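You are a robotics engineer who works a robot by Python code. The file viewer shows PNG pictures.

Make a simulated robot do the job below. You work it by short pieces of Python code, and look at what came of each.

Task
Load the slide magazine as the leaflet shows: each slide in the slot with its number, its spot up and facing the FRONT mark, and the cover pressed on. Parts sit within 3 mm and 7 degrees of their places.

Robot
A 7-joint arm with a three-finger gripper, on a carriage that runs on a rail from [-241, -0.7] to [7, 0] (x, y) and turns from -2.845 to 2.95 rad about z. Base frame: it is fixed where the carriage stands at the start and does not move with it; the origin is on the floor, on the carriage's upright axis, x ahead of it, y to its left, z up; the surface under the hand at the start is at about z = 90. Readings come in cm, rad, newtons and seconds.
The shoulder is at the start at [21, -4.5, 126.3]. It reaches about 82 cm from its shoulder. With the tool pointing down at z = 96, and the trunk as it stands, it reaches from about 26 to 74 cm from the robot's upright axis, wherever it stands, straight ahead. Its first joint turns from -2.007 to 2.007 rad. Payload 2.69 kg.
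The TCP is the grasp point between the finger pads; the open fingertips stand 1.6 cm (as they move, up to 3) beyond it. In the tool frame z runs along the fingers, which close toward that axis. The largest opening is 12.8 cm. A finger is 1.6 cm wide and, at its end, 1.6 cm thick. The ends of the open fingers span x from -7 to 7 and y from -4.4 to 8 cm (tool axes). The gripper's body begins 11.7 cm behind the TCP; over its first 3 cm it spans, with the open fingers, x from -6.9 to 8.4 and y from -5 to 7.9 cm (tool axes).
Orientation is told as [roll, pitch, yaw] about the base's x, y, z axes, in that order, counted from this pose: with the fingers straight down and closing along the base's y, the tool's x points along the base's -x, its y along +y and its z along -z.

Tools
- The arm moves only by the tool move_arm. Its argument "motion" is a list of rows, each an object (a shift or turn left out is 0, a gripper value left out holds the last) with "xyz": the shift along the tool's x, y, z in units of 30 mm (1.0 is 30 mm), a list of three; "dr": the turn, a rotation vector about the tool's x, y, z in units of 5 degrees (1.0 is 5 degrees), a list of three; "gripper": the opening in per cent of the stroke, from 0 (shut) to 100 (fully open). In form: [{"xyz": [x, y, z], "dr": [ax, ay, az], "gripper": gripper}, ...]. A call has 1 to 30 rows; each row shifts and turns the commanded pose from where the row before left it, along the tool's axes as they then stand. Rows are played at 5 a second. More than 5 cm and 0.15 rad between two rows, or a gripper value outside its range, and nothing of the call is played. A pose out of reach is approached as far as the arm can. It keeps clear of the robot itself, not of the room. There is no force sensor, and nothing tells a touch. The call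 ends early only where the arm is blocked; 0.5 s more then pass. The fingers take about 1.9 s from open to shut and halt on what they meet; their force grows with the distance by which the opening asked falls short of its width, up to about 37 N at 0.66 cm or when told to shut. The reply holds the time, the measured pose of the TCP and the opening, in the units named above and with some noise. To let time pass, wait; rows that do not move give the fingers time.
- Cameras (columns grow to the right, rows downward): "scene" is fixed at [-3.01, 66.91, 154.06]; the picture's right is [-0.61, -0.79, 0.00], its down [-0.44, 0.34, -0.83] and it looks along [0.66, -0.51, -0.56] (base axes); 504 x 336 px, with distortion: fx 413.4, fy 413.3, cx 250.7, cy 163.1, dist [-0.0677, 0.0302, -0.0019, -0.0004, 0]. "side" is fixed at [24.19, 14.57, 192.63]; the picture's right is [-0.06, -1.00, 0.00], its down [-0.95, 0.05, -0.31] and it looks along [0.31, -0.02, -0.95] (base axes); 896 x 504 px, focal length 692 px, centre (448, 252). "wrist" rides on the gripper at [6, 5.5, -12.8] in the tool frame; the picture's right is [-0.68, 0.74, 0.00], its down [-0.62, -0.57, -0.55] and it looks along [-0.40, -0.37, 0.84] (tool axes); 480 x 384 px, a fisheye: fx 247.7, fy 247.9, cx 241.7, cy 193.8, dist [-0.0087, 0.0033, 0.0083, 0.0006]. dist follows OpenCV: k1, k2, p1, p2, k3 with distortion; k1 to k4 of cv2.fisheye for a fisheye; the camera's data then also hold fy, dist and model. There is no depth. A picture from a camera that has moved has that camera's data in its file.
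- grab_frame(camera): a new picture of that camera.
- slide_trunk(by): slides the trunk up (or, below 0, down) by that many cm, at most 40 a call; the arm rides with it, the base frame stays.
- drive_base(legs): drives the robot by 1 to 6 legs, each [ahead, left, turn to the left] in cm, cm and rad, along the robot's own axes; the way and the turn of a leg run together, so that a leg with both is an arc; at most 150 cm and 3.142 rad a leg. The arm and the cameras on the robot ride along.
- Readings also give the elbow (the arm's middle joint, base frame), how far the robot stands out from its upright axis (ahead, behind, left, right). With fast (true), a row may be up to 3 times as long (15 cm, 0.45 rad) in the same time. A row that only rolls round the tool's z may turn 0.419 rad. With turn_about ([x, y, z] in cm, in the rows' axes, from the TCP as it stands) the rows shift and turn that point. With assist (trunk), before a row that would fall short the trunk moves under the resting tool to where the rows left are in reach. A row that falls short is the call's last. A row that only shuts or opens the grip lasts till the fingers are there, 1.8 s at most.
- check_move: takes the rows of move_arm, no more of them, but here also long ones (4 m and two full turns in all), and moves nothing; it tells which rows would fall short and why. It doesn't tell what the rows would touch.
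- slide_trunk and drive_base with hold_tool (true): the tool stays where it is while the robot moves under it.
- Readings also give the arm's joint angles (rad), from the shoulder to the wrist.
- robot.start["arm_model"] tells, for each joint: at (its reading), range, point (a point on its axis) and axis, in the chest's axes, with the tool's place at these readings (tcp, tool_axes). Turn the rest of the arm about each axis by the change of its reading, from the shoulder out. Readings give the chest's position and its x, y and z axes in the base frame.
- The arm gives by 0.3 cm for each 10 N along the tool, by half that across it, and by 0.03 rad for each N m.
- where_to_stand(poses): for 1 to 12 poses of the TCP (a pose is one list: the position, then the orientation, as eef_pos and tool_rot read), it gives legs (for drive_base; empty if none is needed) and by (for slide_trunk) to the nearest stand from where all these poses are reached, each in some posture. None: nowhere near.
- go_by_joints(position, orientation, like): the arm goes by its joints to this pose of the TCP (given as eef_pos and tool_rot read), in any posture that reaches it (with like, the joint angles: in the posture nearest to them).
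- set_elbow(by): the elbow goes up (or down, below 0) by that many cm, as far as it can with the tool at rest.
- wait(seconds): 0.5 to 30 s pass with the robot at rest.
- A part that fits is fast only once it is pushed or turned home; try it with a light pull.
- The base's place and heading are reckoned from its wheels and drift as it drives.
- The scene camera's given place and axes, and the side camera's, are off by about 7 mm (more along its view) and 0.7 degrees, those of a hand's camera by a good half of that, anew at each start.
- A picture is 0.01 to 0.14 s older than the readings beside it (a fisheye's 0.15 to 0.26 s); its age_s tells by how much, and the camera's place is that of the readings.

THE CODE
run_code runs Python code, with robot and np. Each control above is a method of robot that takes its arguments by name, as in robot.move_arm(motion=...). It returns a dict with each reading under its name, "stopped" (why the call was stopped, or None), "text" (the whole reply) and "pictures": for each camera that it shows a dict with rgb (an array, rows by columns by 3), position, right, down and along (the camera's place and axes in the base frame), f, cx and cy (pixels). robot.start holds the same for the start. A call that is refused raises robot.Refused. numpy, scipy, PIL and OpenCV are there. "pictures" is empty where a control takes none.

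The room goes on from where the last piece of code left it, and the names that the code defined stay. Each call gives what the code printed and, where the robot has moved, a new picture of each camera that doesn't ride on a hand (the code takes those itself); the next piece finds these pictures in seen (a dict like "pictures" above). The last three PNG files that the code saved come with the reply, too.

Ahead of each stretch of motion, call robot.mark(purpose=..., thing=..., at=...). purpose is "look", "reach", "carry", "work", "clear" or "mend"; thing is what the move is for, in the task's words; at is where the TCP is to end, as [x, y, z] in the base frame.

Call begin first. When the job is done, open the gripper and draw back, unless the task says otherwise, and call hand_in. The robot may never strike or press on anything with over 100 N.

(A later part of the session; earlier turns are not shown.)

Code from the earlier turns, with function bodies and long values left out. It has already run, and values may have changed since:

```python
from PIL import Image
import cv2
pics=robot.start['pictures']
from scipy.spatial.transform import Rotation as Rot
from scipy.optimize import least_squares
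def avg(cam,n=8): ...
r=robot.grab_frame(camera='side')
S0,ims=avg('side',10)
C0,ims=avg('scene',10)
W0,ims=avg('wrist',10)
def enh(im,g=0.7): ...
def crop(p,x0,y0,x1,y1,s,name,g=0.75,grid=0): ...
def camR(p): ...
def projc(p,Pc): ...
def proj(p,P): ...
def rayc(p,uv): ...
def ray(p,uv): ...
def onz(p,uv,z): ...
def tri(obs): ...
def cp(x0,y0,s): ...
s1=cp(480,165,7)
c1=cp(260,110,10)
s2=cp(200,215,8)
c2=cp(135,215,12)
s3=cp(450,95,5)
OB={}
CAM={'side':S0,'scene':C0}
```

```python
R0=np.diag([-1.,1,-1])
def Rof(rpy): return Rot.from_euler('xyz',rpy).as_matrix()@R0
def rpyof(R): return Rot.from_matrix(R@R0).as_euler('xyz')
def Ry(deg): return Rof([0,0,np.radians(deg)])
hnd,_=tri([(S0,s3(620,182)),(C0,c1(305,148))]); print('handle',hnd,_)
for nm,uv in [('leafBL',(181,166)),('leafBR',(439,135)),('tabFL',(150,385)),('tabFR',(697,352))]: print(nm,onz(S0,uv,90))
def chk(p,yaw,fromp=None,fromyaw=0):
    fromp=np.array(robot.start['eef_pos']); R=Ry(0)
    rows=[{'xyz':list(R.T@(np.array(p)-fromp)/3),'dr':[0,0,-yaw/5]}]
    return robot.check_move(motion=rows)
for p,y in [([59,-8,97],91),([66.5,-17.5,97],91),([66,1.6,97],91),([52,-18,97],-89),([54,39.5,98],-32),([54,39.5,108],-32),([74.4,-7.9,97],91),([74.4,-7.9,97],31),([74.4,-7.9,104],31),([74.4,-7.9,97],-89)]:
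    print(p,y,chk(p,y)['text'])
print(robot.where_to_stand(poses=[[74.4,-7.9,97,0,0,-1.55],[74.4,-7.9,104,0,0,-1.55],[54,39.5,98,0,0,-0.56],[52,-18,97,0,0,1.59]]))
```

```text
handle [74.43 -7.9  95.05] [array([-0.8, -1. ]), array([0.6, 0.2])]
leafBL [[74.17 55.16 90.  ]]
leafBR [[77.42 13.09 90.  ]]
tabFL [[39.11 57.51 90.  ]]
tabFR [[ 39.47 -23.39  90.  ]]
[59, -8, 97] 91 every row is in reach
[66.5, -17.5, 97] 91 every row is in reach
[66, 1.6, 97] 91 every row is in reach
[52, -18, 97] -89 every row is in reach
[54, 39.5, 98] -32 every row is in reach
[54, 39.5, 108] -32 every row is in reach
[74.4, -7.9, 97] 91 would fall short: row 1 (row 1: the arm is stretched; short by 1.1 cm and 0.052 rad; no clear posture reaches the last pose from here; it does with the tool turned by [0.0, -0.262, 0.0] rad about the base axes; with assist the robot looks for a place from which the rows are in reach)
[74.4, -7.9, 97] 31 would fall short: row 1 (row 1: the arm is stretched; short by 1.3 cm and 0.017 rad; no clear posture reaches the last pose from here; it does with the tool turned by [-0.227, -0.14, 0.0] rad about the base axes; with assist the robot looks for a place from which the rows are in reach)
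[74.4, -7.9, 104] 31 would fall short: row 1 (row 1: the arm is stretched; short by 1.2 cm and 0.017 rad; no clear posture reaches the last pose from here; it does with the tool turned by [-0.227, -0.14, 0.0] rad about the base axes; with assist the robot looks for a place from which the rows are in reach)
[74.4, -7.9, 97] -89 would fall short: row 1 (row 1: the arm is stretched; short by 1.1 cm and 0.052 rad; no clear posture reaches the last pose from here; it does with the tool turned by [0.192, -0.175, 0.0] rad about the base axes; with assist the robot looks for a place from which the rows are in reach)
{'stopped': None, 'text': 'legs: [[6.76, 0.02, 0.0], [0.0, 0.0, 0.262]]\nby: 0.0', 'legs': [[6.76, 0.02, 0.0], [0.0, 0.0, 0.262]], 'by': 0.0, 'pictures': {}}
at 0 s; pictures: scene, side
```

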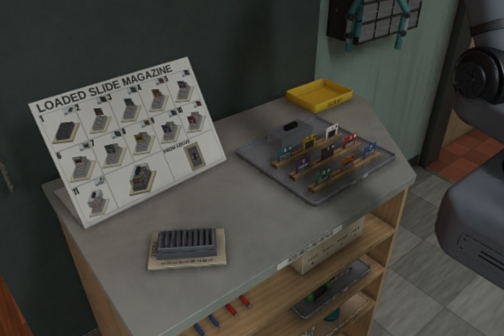

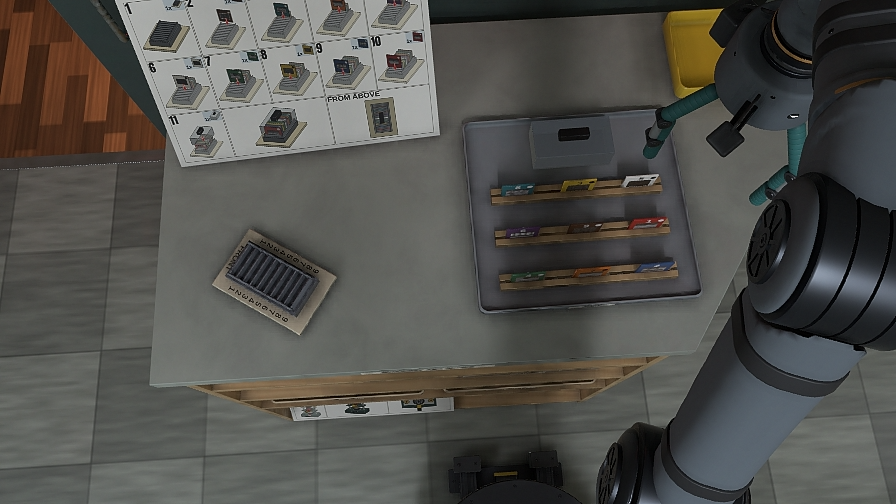

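```python
from scipy.interpolate import PchipInterpolator, CubicSpline
LOG=[]
def state(r):
    return np.array(r['eef_pos'],float),Rof(r['tool_rot'])
class G: pass
g=G(); g.grip=100.
def sync(r):
    g.p,g.R=state(r); g.r=r
def rows_for(poses):
    p,R=g.p.copy(),g.R.copy(); rows=[]
    for q,Q,gr in poses:
        row={'xyz':[float(v) for v in R.T@(q-p)/3],'dr':[float(v) for v in np.degrees(Rot.from_matrix(R.T@Q).as_rotvec())/5]}
        if gr is not None: row['gripper']=float(np.clip(gr,0,100))
        rows.append(row); p,R=np.array(q,float),Q
    return rows
def play(poses,show=True):
    rows=rows_for(poses); assert len(rows)<=30,len(rows)
    r=robot.move_arm(motion=rows)
    g.p,g.R=np.array(poses[-1][0],float),poses[-1][1]; g.r=r
    if poses[-1][2] is not None: g.grip=poses[-1][2]
    LOG.append((g.p.copy(),g.R.copy(),{k:v for k,v in r.items() if k!='pictures'}))
    if show: print('t',r['clock'],'pos',r['eef_pos'],'cmd',np.round(g.p,2),'rot',r['tool_rot'],'cmd',np.round(rpyof(g.R),3).tolist(),'open',r['opening'],'stopped',r['stopped'],'\n  q',r['joint angles'],'chest',r['chest position'])
    return r
def yaw_now(): return np.degrees(rpyof(g.R)[2])
def ss(t): t=np.clip(t,0,1); return t*t*(3-2*t)
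def line(p1,yaw1=None,n=6,grip=None,gfrac=1.0):
    p0=g.p.copy(); y0=yaw_now(); y1=y0 if yaw1 is None else yaw1; out=[]
    for i in range(1,n+1):
        s=ss(i/n); gr=None if grip is None else g.grip+(grip-g.grip)*min(1,i/n/gfrac)
        out.append((p0+(np.array(p1)-p0)*s,Ry(y0+(y1-y0)*s),gr))
    return out
robot.mark(purpose='reach',thing='slide 9',at=[59.1,-8.1,106])
r=robot.drive_base(legs=[[6,0,0]]); print(r['text']); sync(r)
W1,_=avg('wrist',8); W1['tcp']=(g.p.copy(),g.R.copy())
P=line([59.1,-8.1,106],91.3,n=17,grip=24,gfrac=0.85)
print(robot.check_move(motion=rows_for(P))['text'])
r=play(P); print(r['text'], r['pictures'].keys())
W2,_=avg('wrist',8); W2['tcp']=state(r)
crop(W2,0,0,480,384,3,'a.png')
```

```text
clock: 1.6
eef_pos: [62.6, -16.7, 123.74]
tool_rot: [0.001, -0.001, 0.0]
opening: 12.82
joint angles: [0.291, 0.04, 0.394, 1.403, -0.478, 1.604, -0.808]
elbow: [40.46, -9.16, 153.52]
trunk travel left (down, up): [-90.0, 9.0]
robot x, y, heading: [6.0, 0.06, -0.001]
stands out: [64.7, 268.0, 23.5, 22.7]
chest position: [5.86, 0.03, 128.36]
chest axes: [[1.0, 0.0, 0.0009], [0.0, 1.0, -0.0001], [-0.0009, 0.0001, 1.0]]
every row is in reach
t 5.4 pos [59.11, -8.22, 105.87] cmd [ 59.1  -8.1 106. ] rot [-0.002, 0.002, 1.594] cmd [0.0, 0.0, 1.593] open 3.02 stopped None 
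  q [0.36, -0.278, 0.51, 2.065, -0.171, 0.656, -1.841] chest [6.0, -0.12, 128.34]
clock: 5.4
eef_pos: [59.11, -8.22, 105.87]
tool_rot: [-0.002, 0.002, 1.594]
opening: 3.02
joint angles: [0.36, -0.278, 0.51, 2.065, -0.171, 0.656, -1.841]
elbow: [43.69, -7.02, 151.55]
joints allow a turn about the tool's z of: [5.236, -1.222]
trunk travel left (down, up): [-90.0, 9.0]
robot x, y, heading: [6.02, 0.06, -0.001]
stands out: [58.3, 268.0, 23.4, 21.8]
chest position: [6.0, -0.12, 128.34]
chest axes: [[1.0, 0.0, 0.0001], [0.0, 1.0, 0.0002], [-0.0001, -0.0002, 1.0]] dict_keys([])
at 5 s; pictures: scene, side, a.png
```

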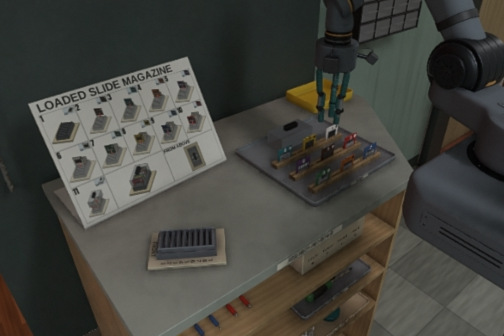

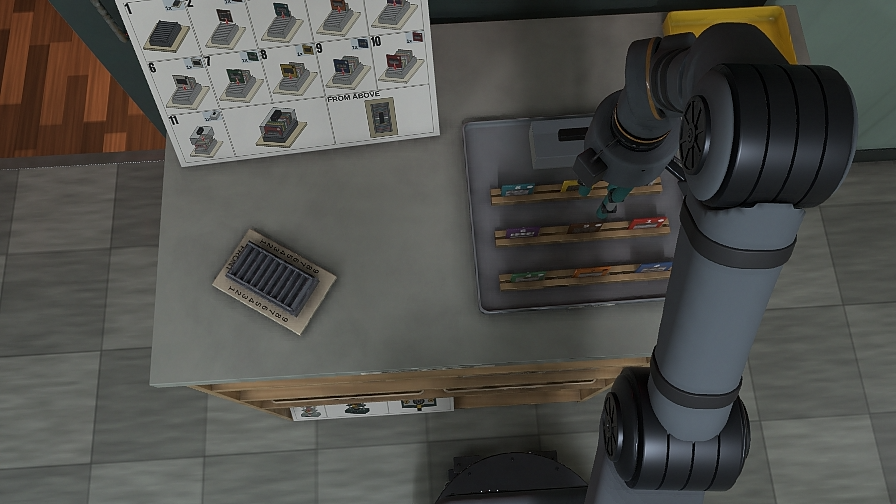

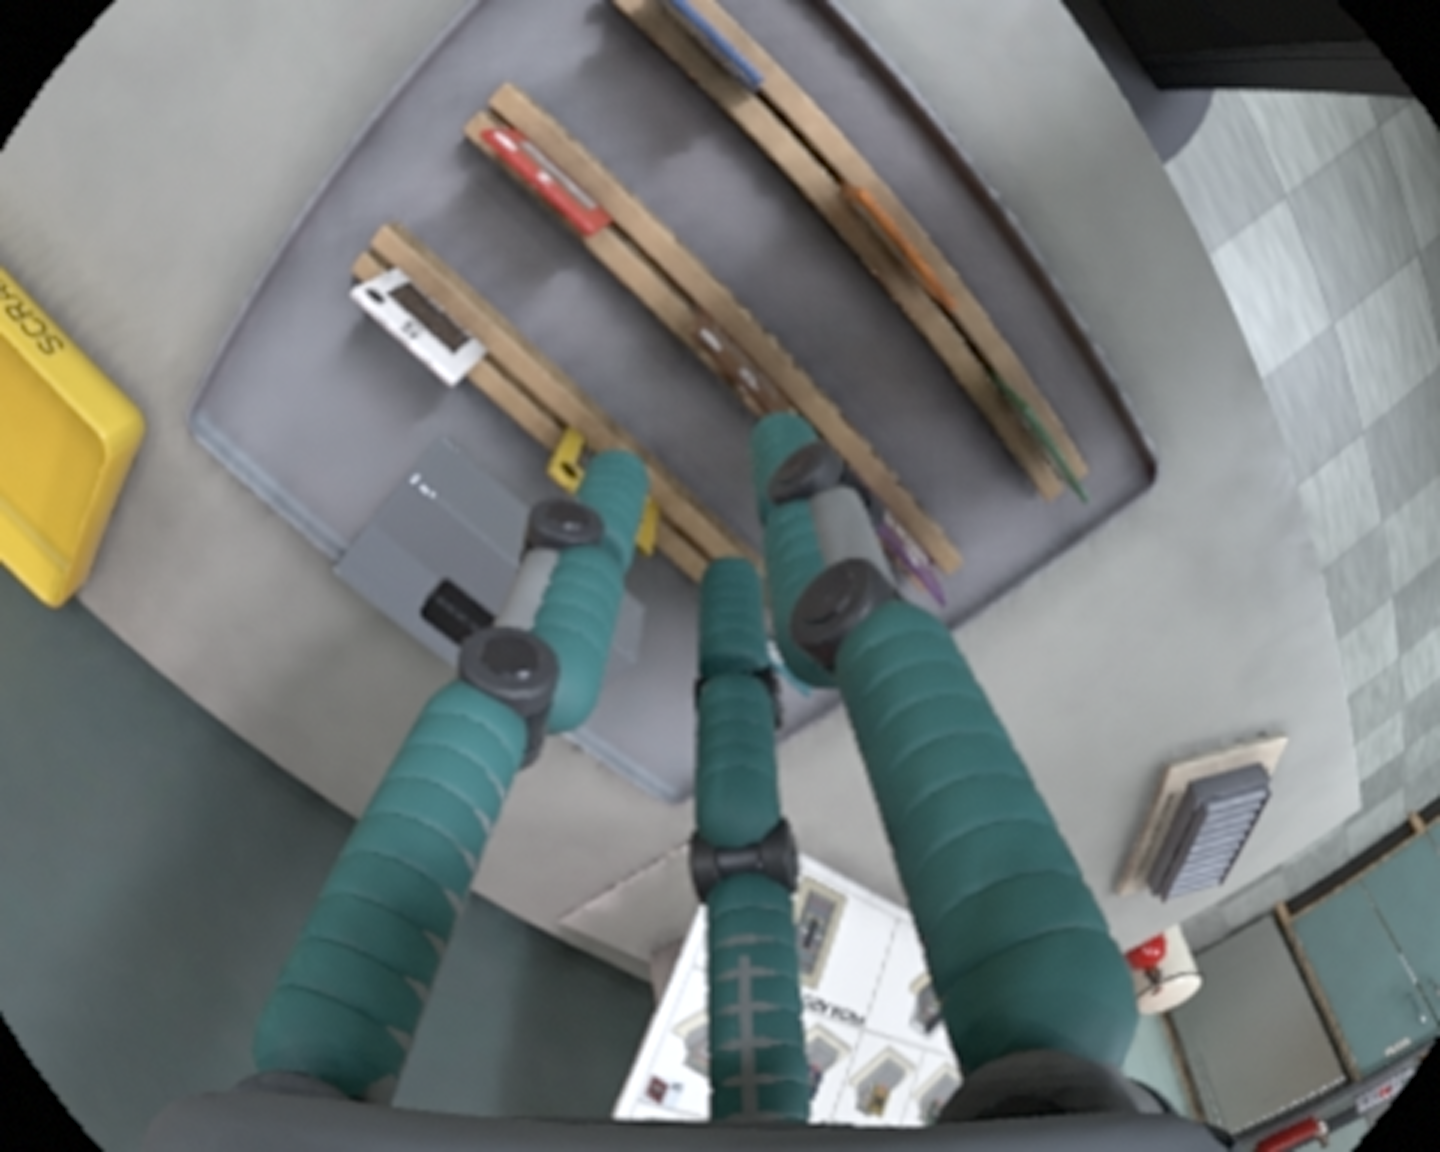

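```python
for W in (W0,W1,W2):
    if 'tcp' not in W: W['tcp']=state(robot.start)
    p,R=W['tcp']; print(W['position'],R.T@(W['position']-p), np.round((R.T@camR(W)).T,4).tolist())
print([a['position'] for a in W2['all']])
C2,_=avg('scene',6); S2,_=avg('side',6)
crop(W2,105,0,265,140,8,'a.png',grid=20)
crop(W2,230,40,390,215,7,'b.png',grid=20)
crop(C2,300,30,390,160,9,'c.png',grid=10)
```

```text
[ 50.72 -11.39 136.5 ] [  6.     5.38 -12.89] [[-0.6769, 0.736, 0.0007], [-0.6151, -0.5652, -0.5497], [-0.4042, -0.3725, 0.8354]]
[ 56.76 -11.44 136.54] [  5.83   5.27 -12.8 ] [[-0.6754, 0.7374, -0.0008], [-0.6159, -0.5647, -0.5494], [-0.4056, -0.3706, 0.8355]]
[ 53.87 -14.25 118.69] [  5.93   5.35 -12.82] [[-0.6776, 0.7355, -0.0012], [-0.6138, -0.5664, -0.5499], [-0.4051, -0.3719, 0.8352]]
[array([ 53.87, -14.25, 118.69]), array([ 53.87, -14.25, 118.69]), array([ 53.87, -14.25, 118.69]), array([ 53.87, -14.25, 118.69]), array([ 53.87, -14.25, 118.69]), array([ 53.87, -14.25, 118.69]), array([ 53.87, -14.25, 118.69]), array([ 53.87, -14.25, 118.69])]
at 5 s; pictures: a.png, b.png, c.png
```

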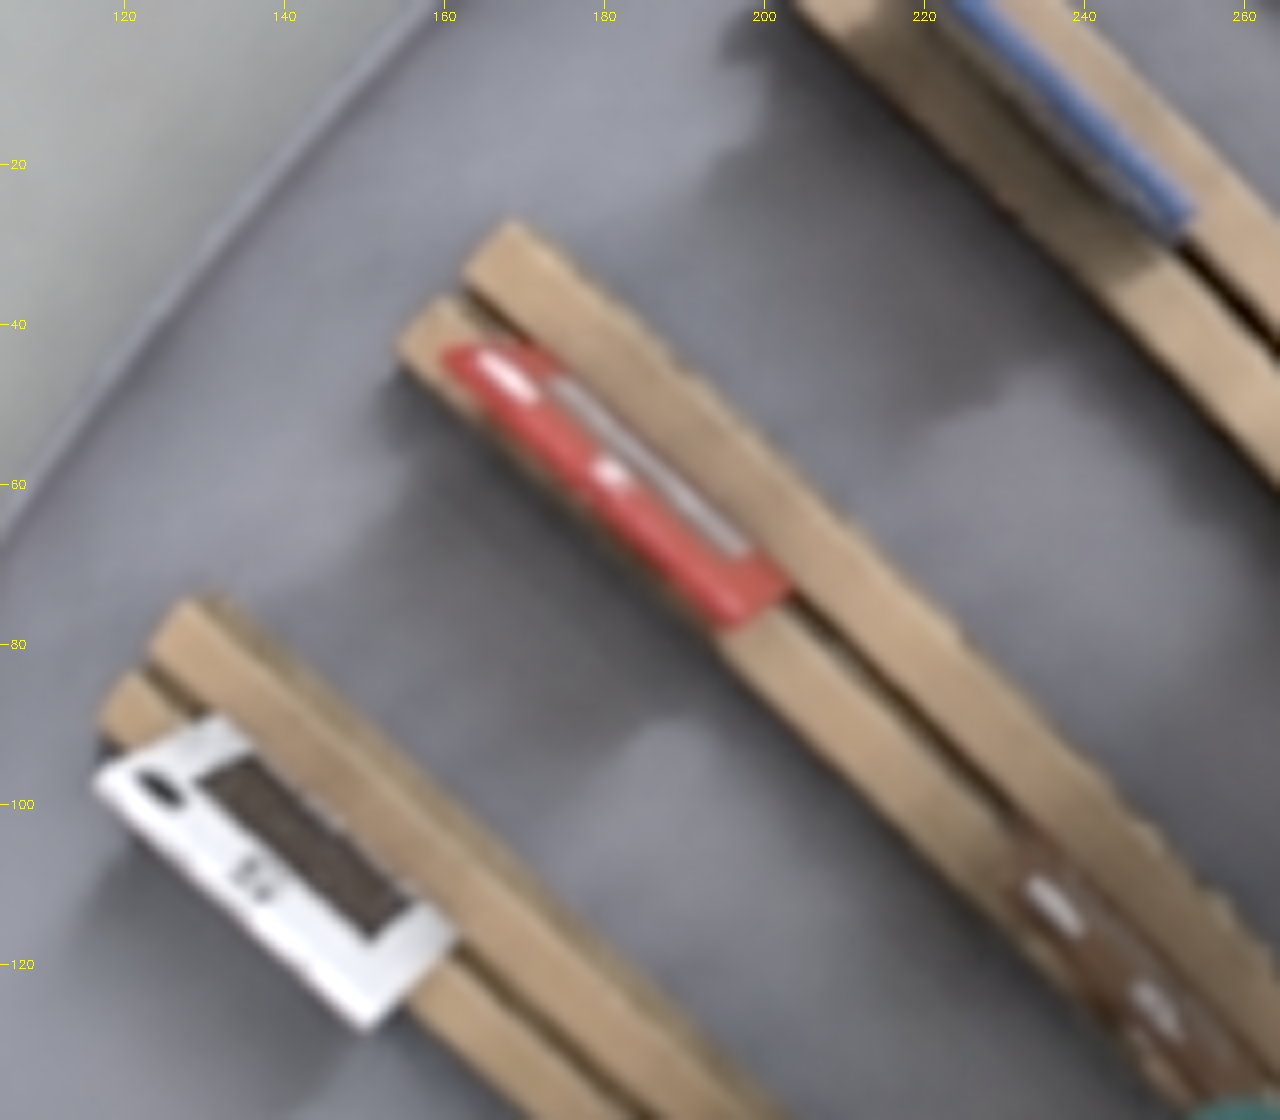

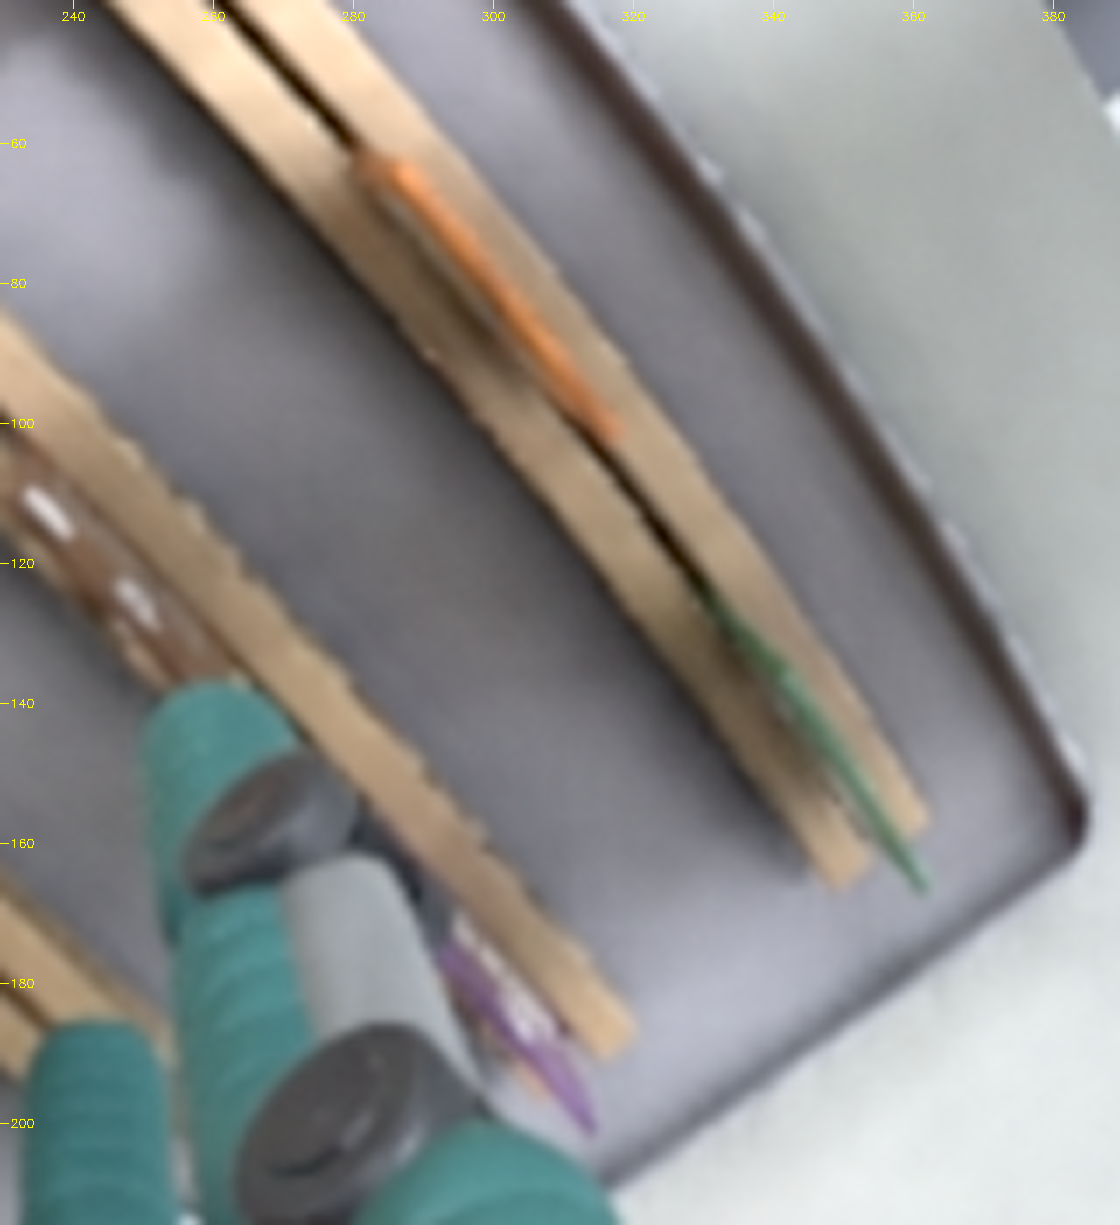

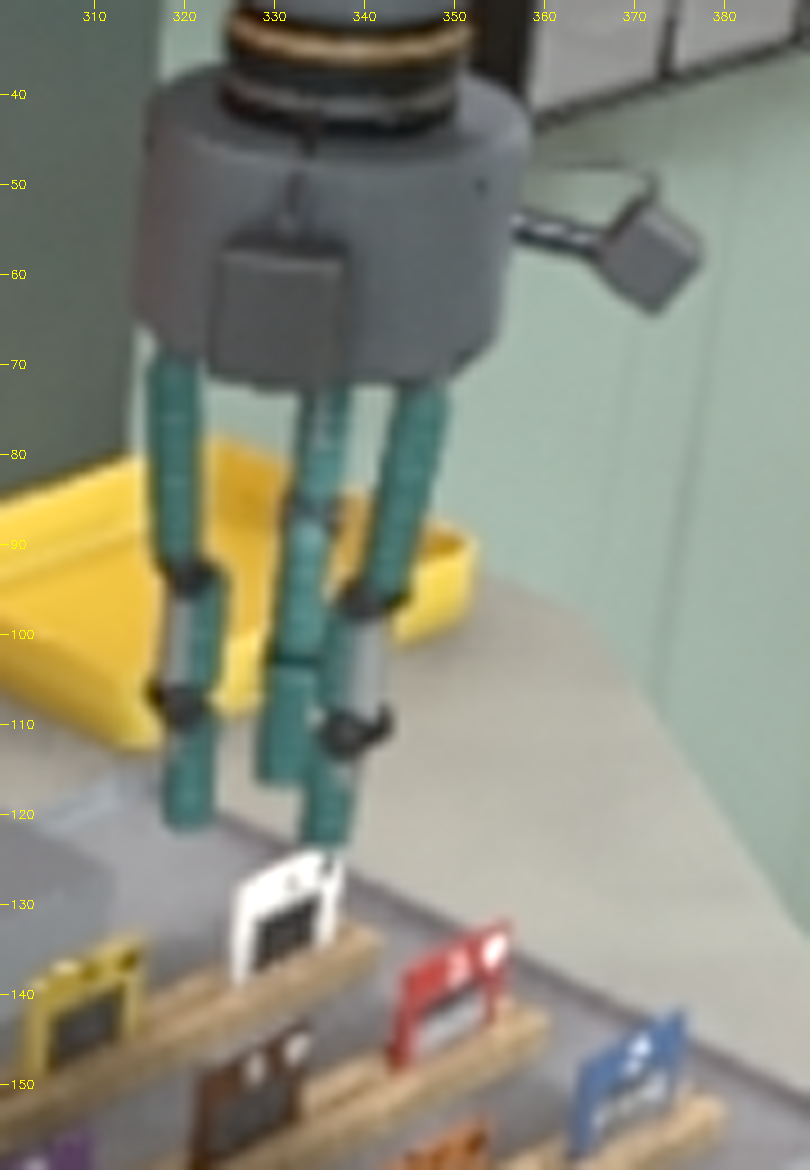

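```python
crop(W1,150,0,380,190,6,'a.png',grid=20)
crop(W2,165,120,305,250,9,'b.png',grid=20)
crop(W2,360,230,445,310,12,'c.png',grid=10)
```

```text
at 5 s; pictures: a.png, b.png, c.png
```

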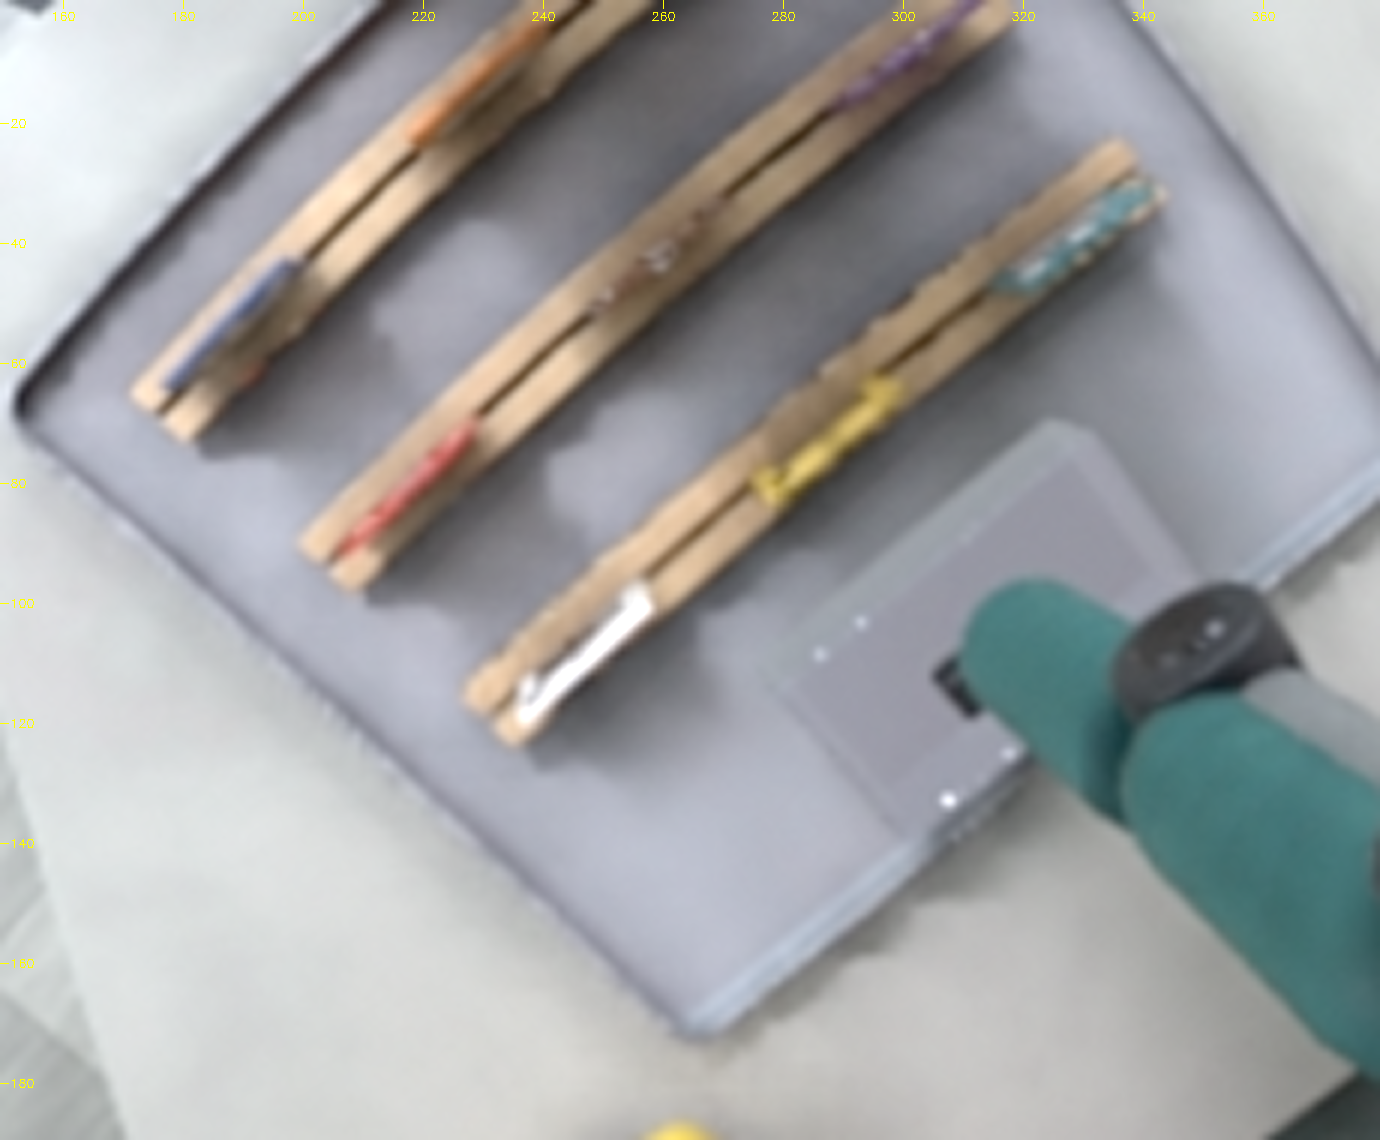

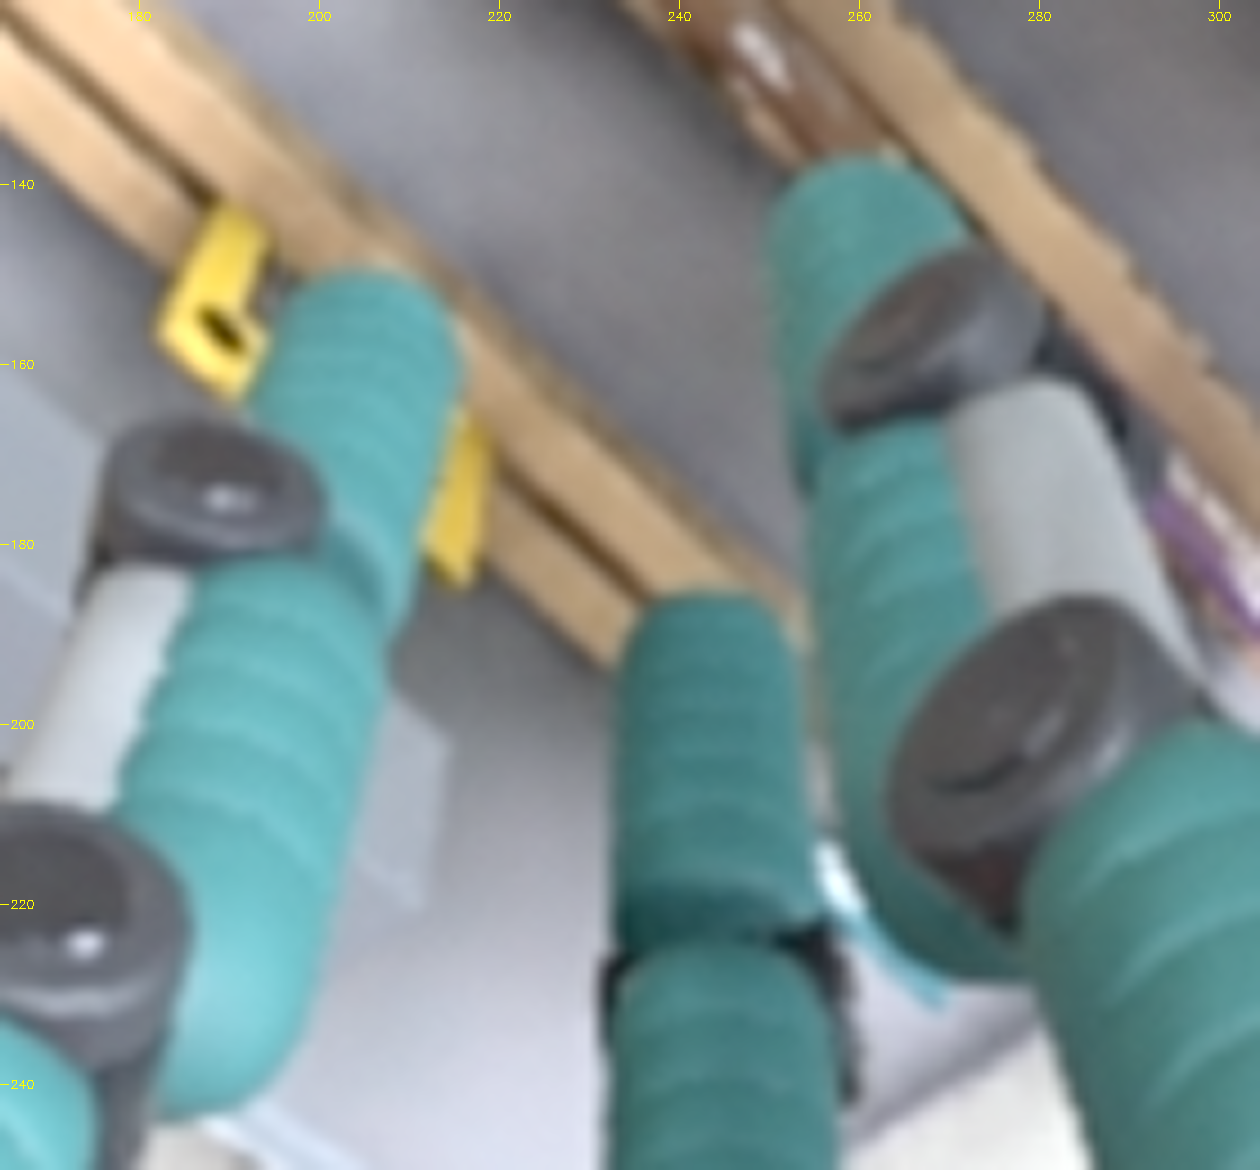

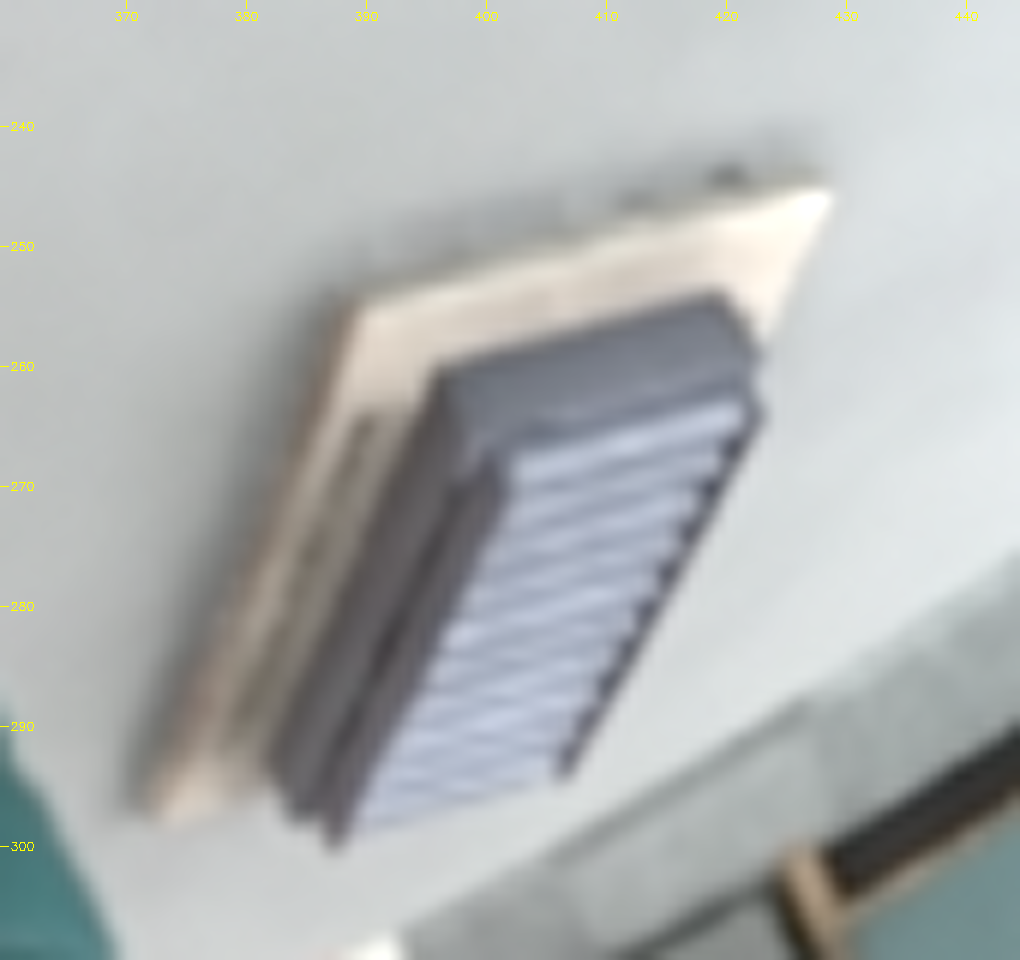

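```python
w0=cp(180,0,6); w1=cp(150,0,6); w2a=cp(105,0,8); w2b=cp(230,40,7); w2c=cp(360,230,12); w2d=cp(165,120,9); c4=cp(300,30,9)
def add(n,**k): OB.setdefault(n,{}).update(k)
add('r3LF',side=s1(72,170),W0=w0(1095,355),W1=w1(1168,200),scene=c1(108,527))
add('r3LN',side=s1(80,256),W0=w0(1050,295),W1=w1(1122,138),scene=c1(172,563))
add('r3RF',W0=w0(465,878),W1=w1(515,750),W2=w2a(97,720))
add('r3RN',side=s1(1278,175),W0=w0(415,828),W1=w1(462,695),W2=w2a(190,596),scene=c1(825,240))
add('r2LF',side=s1(103,462),W0=w0(965,178),scene=c1(288,645))
add('r2LN',side=s1(110,552),W0=w0(918,115),W2=w2b(640,1030),scene=c1(350,680))
add('r2RF',side=s1(1318,368),W0=w0(313,728),W1=w1(352,597),W2=w2a(395,345))
add('r2RN',side=s1(1332,460),W0=w0(257,678),W1=w1(298,545),W2=w2a(513,218),scene=c1(1012,330))
add('r1LF',side=s1(135,770),W2=w2b(838,892),scene=c1(478,768))
add('r1LN',side=s1(143,864),W2=w2b(932,822),scene=c1(543,805))
add('r1RF',side=s1(1372,675),W0=w0(148,578),W1=w1(187,445))
add('r1RN',side=s1(1388,772),W0=w0(93,522),W1=w1(130,395),scene=c1(1212,432))
add('s5R',W2=w2a(95,778),W0=w0(480,865),W1=w1(520,722)); add('s5L',W2=w2a(370,1026),W0=w0(610,755),W1=w1(653,603))
add('s1R',W2=w2a(443,355),W0=w0(318,700),W1=w1(340,552)); add('s1L',W2=w2a(735,628),W1=w1(470,422))
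add('s4L',W2=w2b(925,890)); add('s7R',W2=w2b(398,166),W1=w1(412,140)); add('s7L',W2=w2b(615,440),W1=w1(545,25)); add('s6L',W2=w2b(595,1135))
add('s2L',W2=w2a(1190,212),W1=w1(288,260)); add('s2R',W1=w1(165,388))
add('s3R',W2=w2d(158,330),W0=w0(730,660),W1=w1(772,503)); add('s3L',W2=w2d(465,585)); add('s8L',W2=w2d(940,1003),W0=w0(1090,365)); add('s8R',W0=w0(965,463))
add('bC',W2=w2c(835,192)); add('bB',W2=w2c(362,305)); add('bA',W2=w2c(165,822))
add('leafBR',side=np.array([439.5,135.5]),W0=np.array([1227,245])/3,scene=np.array([20+1240/6,50+657/6]))
VIEWS={'side':S0,'scene':C0,'W0':W0,'W1':W1,'W2':W2}
HEp=np.array([5.89,5.41,-12.8]); HER=Rot.from_matrix(np.array([W['tcp'][1].T@camR(W) for W in (W0,W1,W2)])).mean().as_matrix()
def corr(p,d):
    q={k:p[k] for k in p if k not in('position','right','down','along')}; R=camR(p); q['position']=p['position']+R@d[:3]
    R=R@Rot.from_rotvec(d[3:6]).as_matrix(); q['right'],q['down'],q['along']=R.T; return q
def tcp_of(W):
    R=camR(W)@HER.T; return W['position']-R@HEp,R
def toolcam(d,W=W0):
    q=dict(W); q['position']=HEp; q['right'],q['down'],q['along']=HER.T; return corr(q,d)
FA=np.radians([90,-30,210])
FING=[(3.02,[w2d(865,245),w2d(368,355),w2d(708,662)])]
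def runBA(verbose=True):
    names=[k for k in OB if len(OB[k])>=2]; wv=[v for v in VIEWS if v[0]=='W']
    P0=np.array([tri([(VIEWS[c],uv) for c,uv in OB[k].items()])[0] for k in names])
    nb=18+6*len(wv)+1
    def cams(x):
        C={'side':corr(S0,x[0:6]),'scene':corr(C0,x[6:12])}
        for i,v in enumerate(wv): C[v]=corr(corr(VIEWS[v],x[18+6*i:24+6*i]),x[12:18])
        return C
    idx={v:[i for i,k in enumerate(names) if v in OB[k]] for v in VIEWS}
    uvs={v:np.array([OB[names[i]][v] for i in idx[v]]) for v in VIEWS}
    def res(x,split=False):
        C=cams(x); P=x[nb:].reshape(-1,3); out=[]; d={}
        for v in VIEWS:
            if idx[v]: e=proj(C[v],P[idx[v]])-uvs[v]; d[v]=e; out.append(e.ravel()/0.45)
        out+= [x[0:3]/[.5,.5,.9],x[3:6]/0.009,x[6:9]/[.5,.5,.9],x[9:12]/0.009,x[12:15]/.3,x[15:18]/0.006]
        for i,v in enumerate(wv): out+=[x[18+6*i:21+6*i]/(0.2 if v=='W0' else 0.04),x[21+6*i:24+6*i]/(0.003 if v=='W0' else 0.001)]
        tc=toolcam(x[12:18]); 
        for op,uv in FING:
            rr=op/2+0.8; F=np.stack([rr*np.cos(FA),rr*np.sin(FA),np.full(3,x[nb-1])],1); e=proj(tc,F)-np.array(uv); d['f']=e; out.append(e.ravel()/0.8)
        return d if split else np.concatenate(out)
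    x0=np.concatenate([np.zeros(nb-1),[2.5],P0.ravel()])
    s=least_squares(res,x0,loss='soft_l1',x_scale='jac'); x=s.x
    cov=np.linalg.inv(s.jac.T@s.jac); sd=np.sqrt(np.diag(cov))
    d=res(x,True)
    if verbose:
        np.set_printoptions(precision=3)
        print('side',x[:6],'\nscene',x[6:12],'\nhand',x[12:18],sd[12:18],'tipz',x[nb-1],sd[nb-1]); print({v:round(float(np.sqrt((e**2).mean())),2) for v,e in d.items()},d['f'])
        np.set_printoptions(precision=2)
    return x,cams(x),dict(zip(names,x[nb:].reshape(-1,3))),dict(zip(names,sd[nb:].reshape(-1,3)))
X,CC,PT,SD=runBA()
for k in PT: print(k,PT[k],SD[k])
print(tcp_of(W2)[0])
for uv in [c4(188,812),c4(283,770),c4(326,828)]:
    pass
p,R=tcp_of(W2)
for z in (2.2,2.6,3.0):
    F=np.stack([2.31*np.cos(FA),2.31*np.sin(FA),np.full(3,z)],1)@R.T+p
    print(z,((proj(CC['scene'],F)-[300,30])*9).round().tolist())
```

```text
side [ 0.183 -0.012  0.324 -0.006 -0.002  0.004] 
scene [ 0.285  0.26  -1.003  0.001  0.005  0.005] 
hand [ 0.387 -0.109 -0.154  0.    -0.002  0.003] [0.08  0.195 0.271 0.003 0.004 0.003] tipz 3.0031881826353986 0.34201923087864605
{'side': 0.31, 'scene': 0.28, 'W0': 0.27, 'W1': 0.4, 'W2': 0.31, 'f': 0.2} [[-0.138  0.17 ]
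 [-0.291 -0.314]
 [-0.002  0.068]]
s8L [64.96  4.14 95.18] [0.12 0.15 0.39]
s8R [65.02 -0.94 95.15] [0.13 0.12 0.43]
s3L [65.11 -5.28 95.27] [0.12 0.1  0.41]
s3R [ 65.14 -10.3   95.55] [0.12 0.08 0.42]
s5L [ 65.2  -14.73  95.54] [0.12 0.08 0.42]
s5R [ 65.2  -19.73  95.7 ] [0.13 0.1  0.44]
s6L [57.94  4.01 95.48] [0.1  0.15 0.38]
s6R [58.   -1.06 95.33] [0.13 0.13 0.42]
s9L [58.   -5.39 95.48] [0.12 0.12 0.43]
s9R [ 58.   -10.45  95.46] [0.12 0.12 0.44]
s1L [ 58.23 -14.91  95.63] [0.1  0.08 0.42]
s1R [ 58.26 -19.85  95.66] [0.1  0.1  0.45]
s4L [50.94  3.8  95.39] [0.1  0.14 0.37]
s4R [51.02 -1.18 95.32] [0.12 0.13 0.41]
s7L [51.14 -5.67 95.43] [0.08 0.1  0.38]
s7R [ 51.19 -10.56  95.47] [0.07 0.08 0.39]
s2L [ 51.26 -15.07  95.53] [0.07 0.08 0.4 ]
s2R [ 51.35 -20.03  95.46] [0.09 0.11 0.43]
bA [61.93 43.42 90.75] [0.25 0.37 0.41]
bB [53.43 30.01 90.61] [0.2  0.28 0.39]
bC [44.71 35.6  90.56] [0.22 0.31 0.4 ]
bD [53.38 48.99 90.41] [0.28 0.4  0.44]
mA [58.94 42.78 93.29] [0.25 0.36 0.42]
mD [54.17 45.75 93.4 ] [0.26 0.37 0.42]
mC [48.05 36.15 93.33] [0.22 0.31 0.4 ]
mB [52.61 33.19 93.32] [0.21 0.3  0.4 ]
cNL [69.51 -1.49 94.51] [0.19 0.15 0.46]
cNR [ 69.76 -13.84  94.29] [0.18 0.14 0.48]
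cFL [75.91 -1.54 94.28] [0.22 0.16 0.48]
cFR [ 76.15 -13.77  94.25] [0.23 0.15 0.5 ]
r3LF [65.97  5.69 91.57] [0.14 0.15 0.42]
r3LN [63.64  5.64 91.68] [0.13 0.15 0.43]
r3RF [ 66.61 -21.28  91.62] [0.21 0.14 0.6 ]
r3RN [ 64.16 -21.28  91.68] [0.13 0.1  0.47]
r2LF [59.03  5.5  91.45] [0.12 0.15 0.42]
r2LN [56.69  5.5  91.63] [0.1  0.15 0.39]
r2RF [ 59.54 -21.45  91.59] [0.13 0.14 0.59]
r2RN [ 57.18 -21.4   91.83] [0.09 0.1  0.46]
r1LF [51.95  5.44 91.64] [0.11 0.16 0.39]
r1LN [49.75  5.38 91.74] [0.11 0.15 0.38]
r1RF [ 52.55 -21.73  91.14] [0.09 0.13 0.52]
r1RN [ 50.17 -21.56  91.74] [0.09 0.12 0.45]
leafBR [76.39 13.1  90.31] [0.22 0.21 0.48]
[ 59.17  -8.26 105.89]
2.2 [[325.0, 815.0], [280.0, 751.0], [188.0, 791.0]]
2.6 [[323.0, 827.0], [279.0, 763.0], [187.0, 803.0]]
3.0 [[321.0, 839.0], [277.0, 775.0], [186.0, 816.0]]
at 5 s; pictures: none, as the robot has not moved
```

```python
def resync():
    # commanded pose = pose told by the wrist camera's data (least noisy reading)
    pass
def snap(name=None,n=6):
    W,_=avg('wrist',n); W['tcp']=state(g.r); W['open']=g.r['opening']; W['cmd']=(g.p.copy(),g.R.copy())
    p,R=tcp_of(W); print('cam-derived tcp',p,np.round(rpyof(R),4).tolist(),'minus cmd',p-g.p)
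    if name: VIEWS[name]=W
    return W
robot.mark(purpose='reach',thing='slide 9',at=[58.5,-7.9,97.1])
r=play(line([58.45,-7.8,99.8],91.15,n=6))
W3=snap('W3'); C3,_=avg('scene',6)
crop(W3,0,0,480,384,3,'a.png')
crop(W3,165,100,305,230,9,'b.png',grid=20)
crop(C3,300,110,360,175,16,'c.png',grid=10)
```

```text
t 7.0 pos [58.49, -7.88, 99.73] cmd [58.45 -7.8  99.8 ] rot [0.0, 0.002, 1.592] cmd [0.0, 0.0, 1.591] open 3.02 stopped None 
  q [0.358, -0.283, 0.677, 2.119, -0.105, 0.398, -1.763] chest [6.0, -0.09, 128.34]
cam-derived tcp [58.57 -7.99 99.77] [0.0003, 0.002, 1.593] minus cmd [ 0.12 -0.19 -0.03]
at 7 s; pictures: scene, side, a.png, b.png, c.png
```

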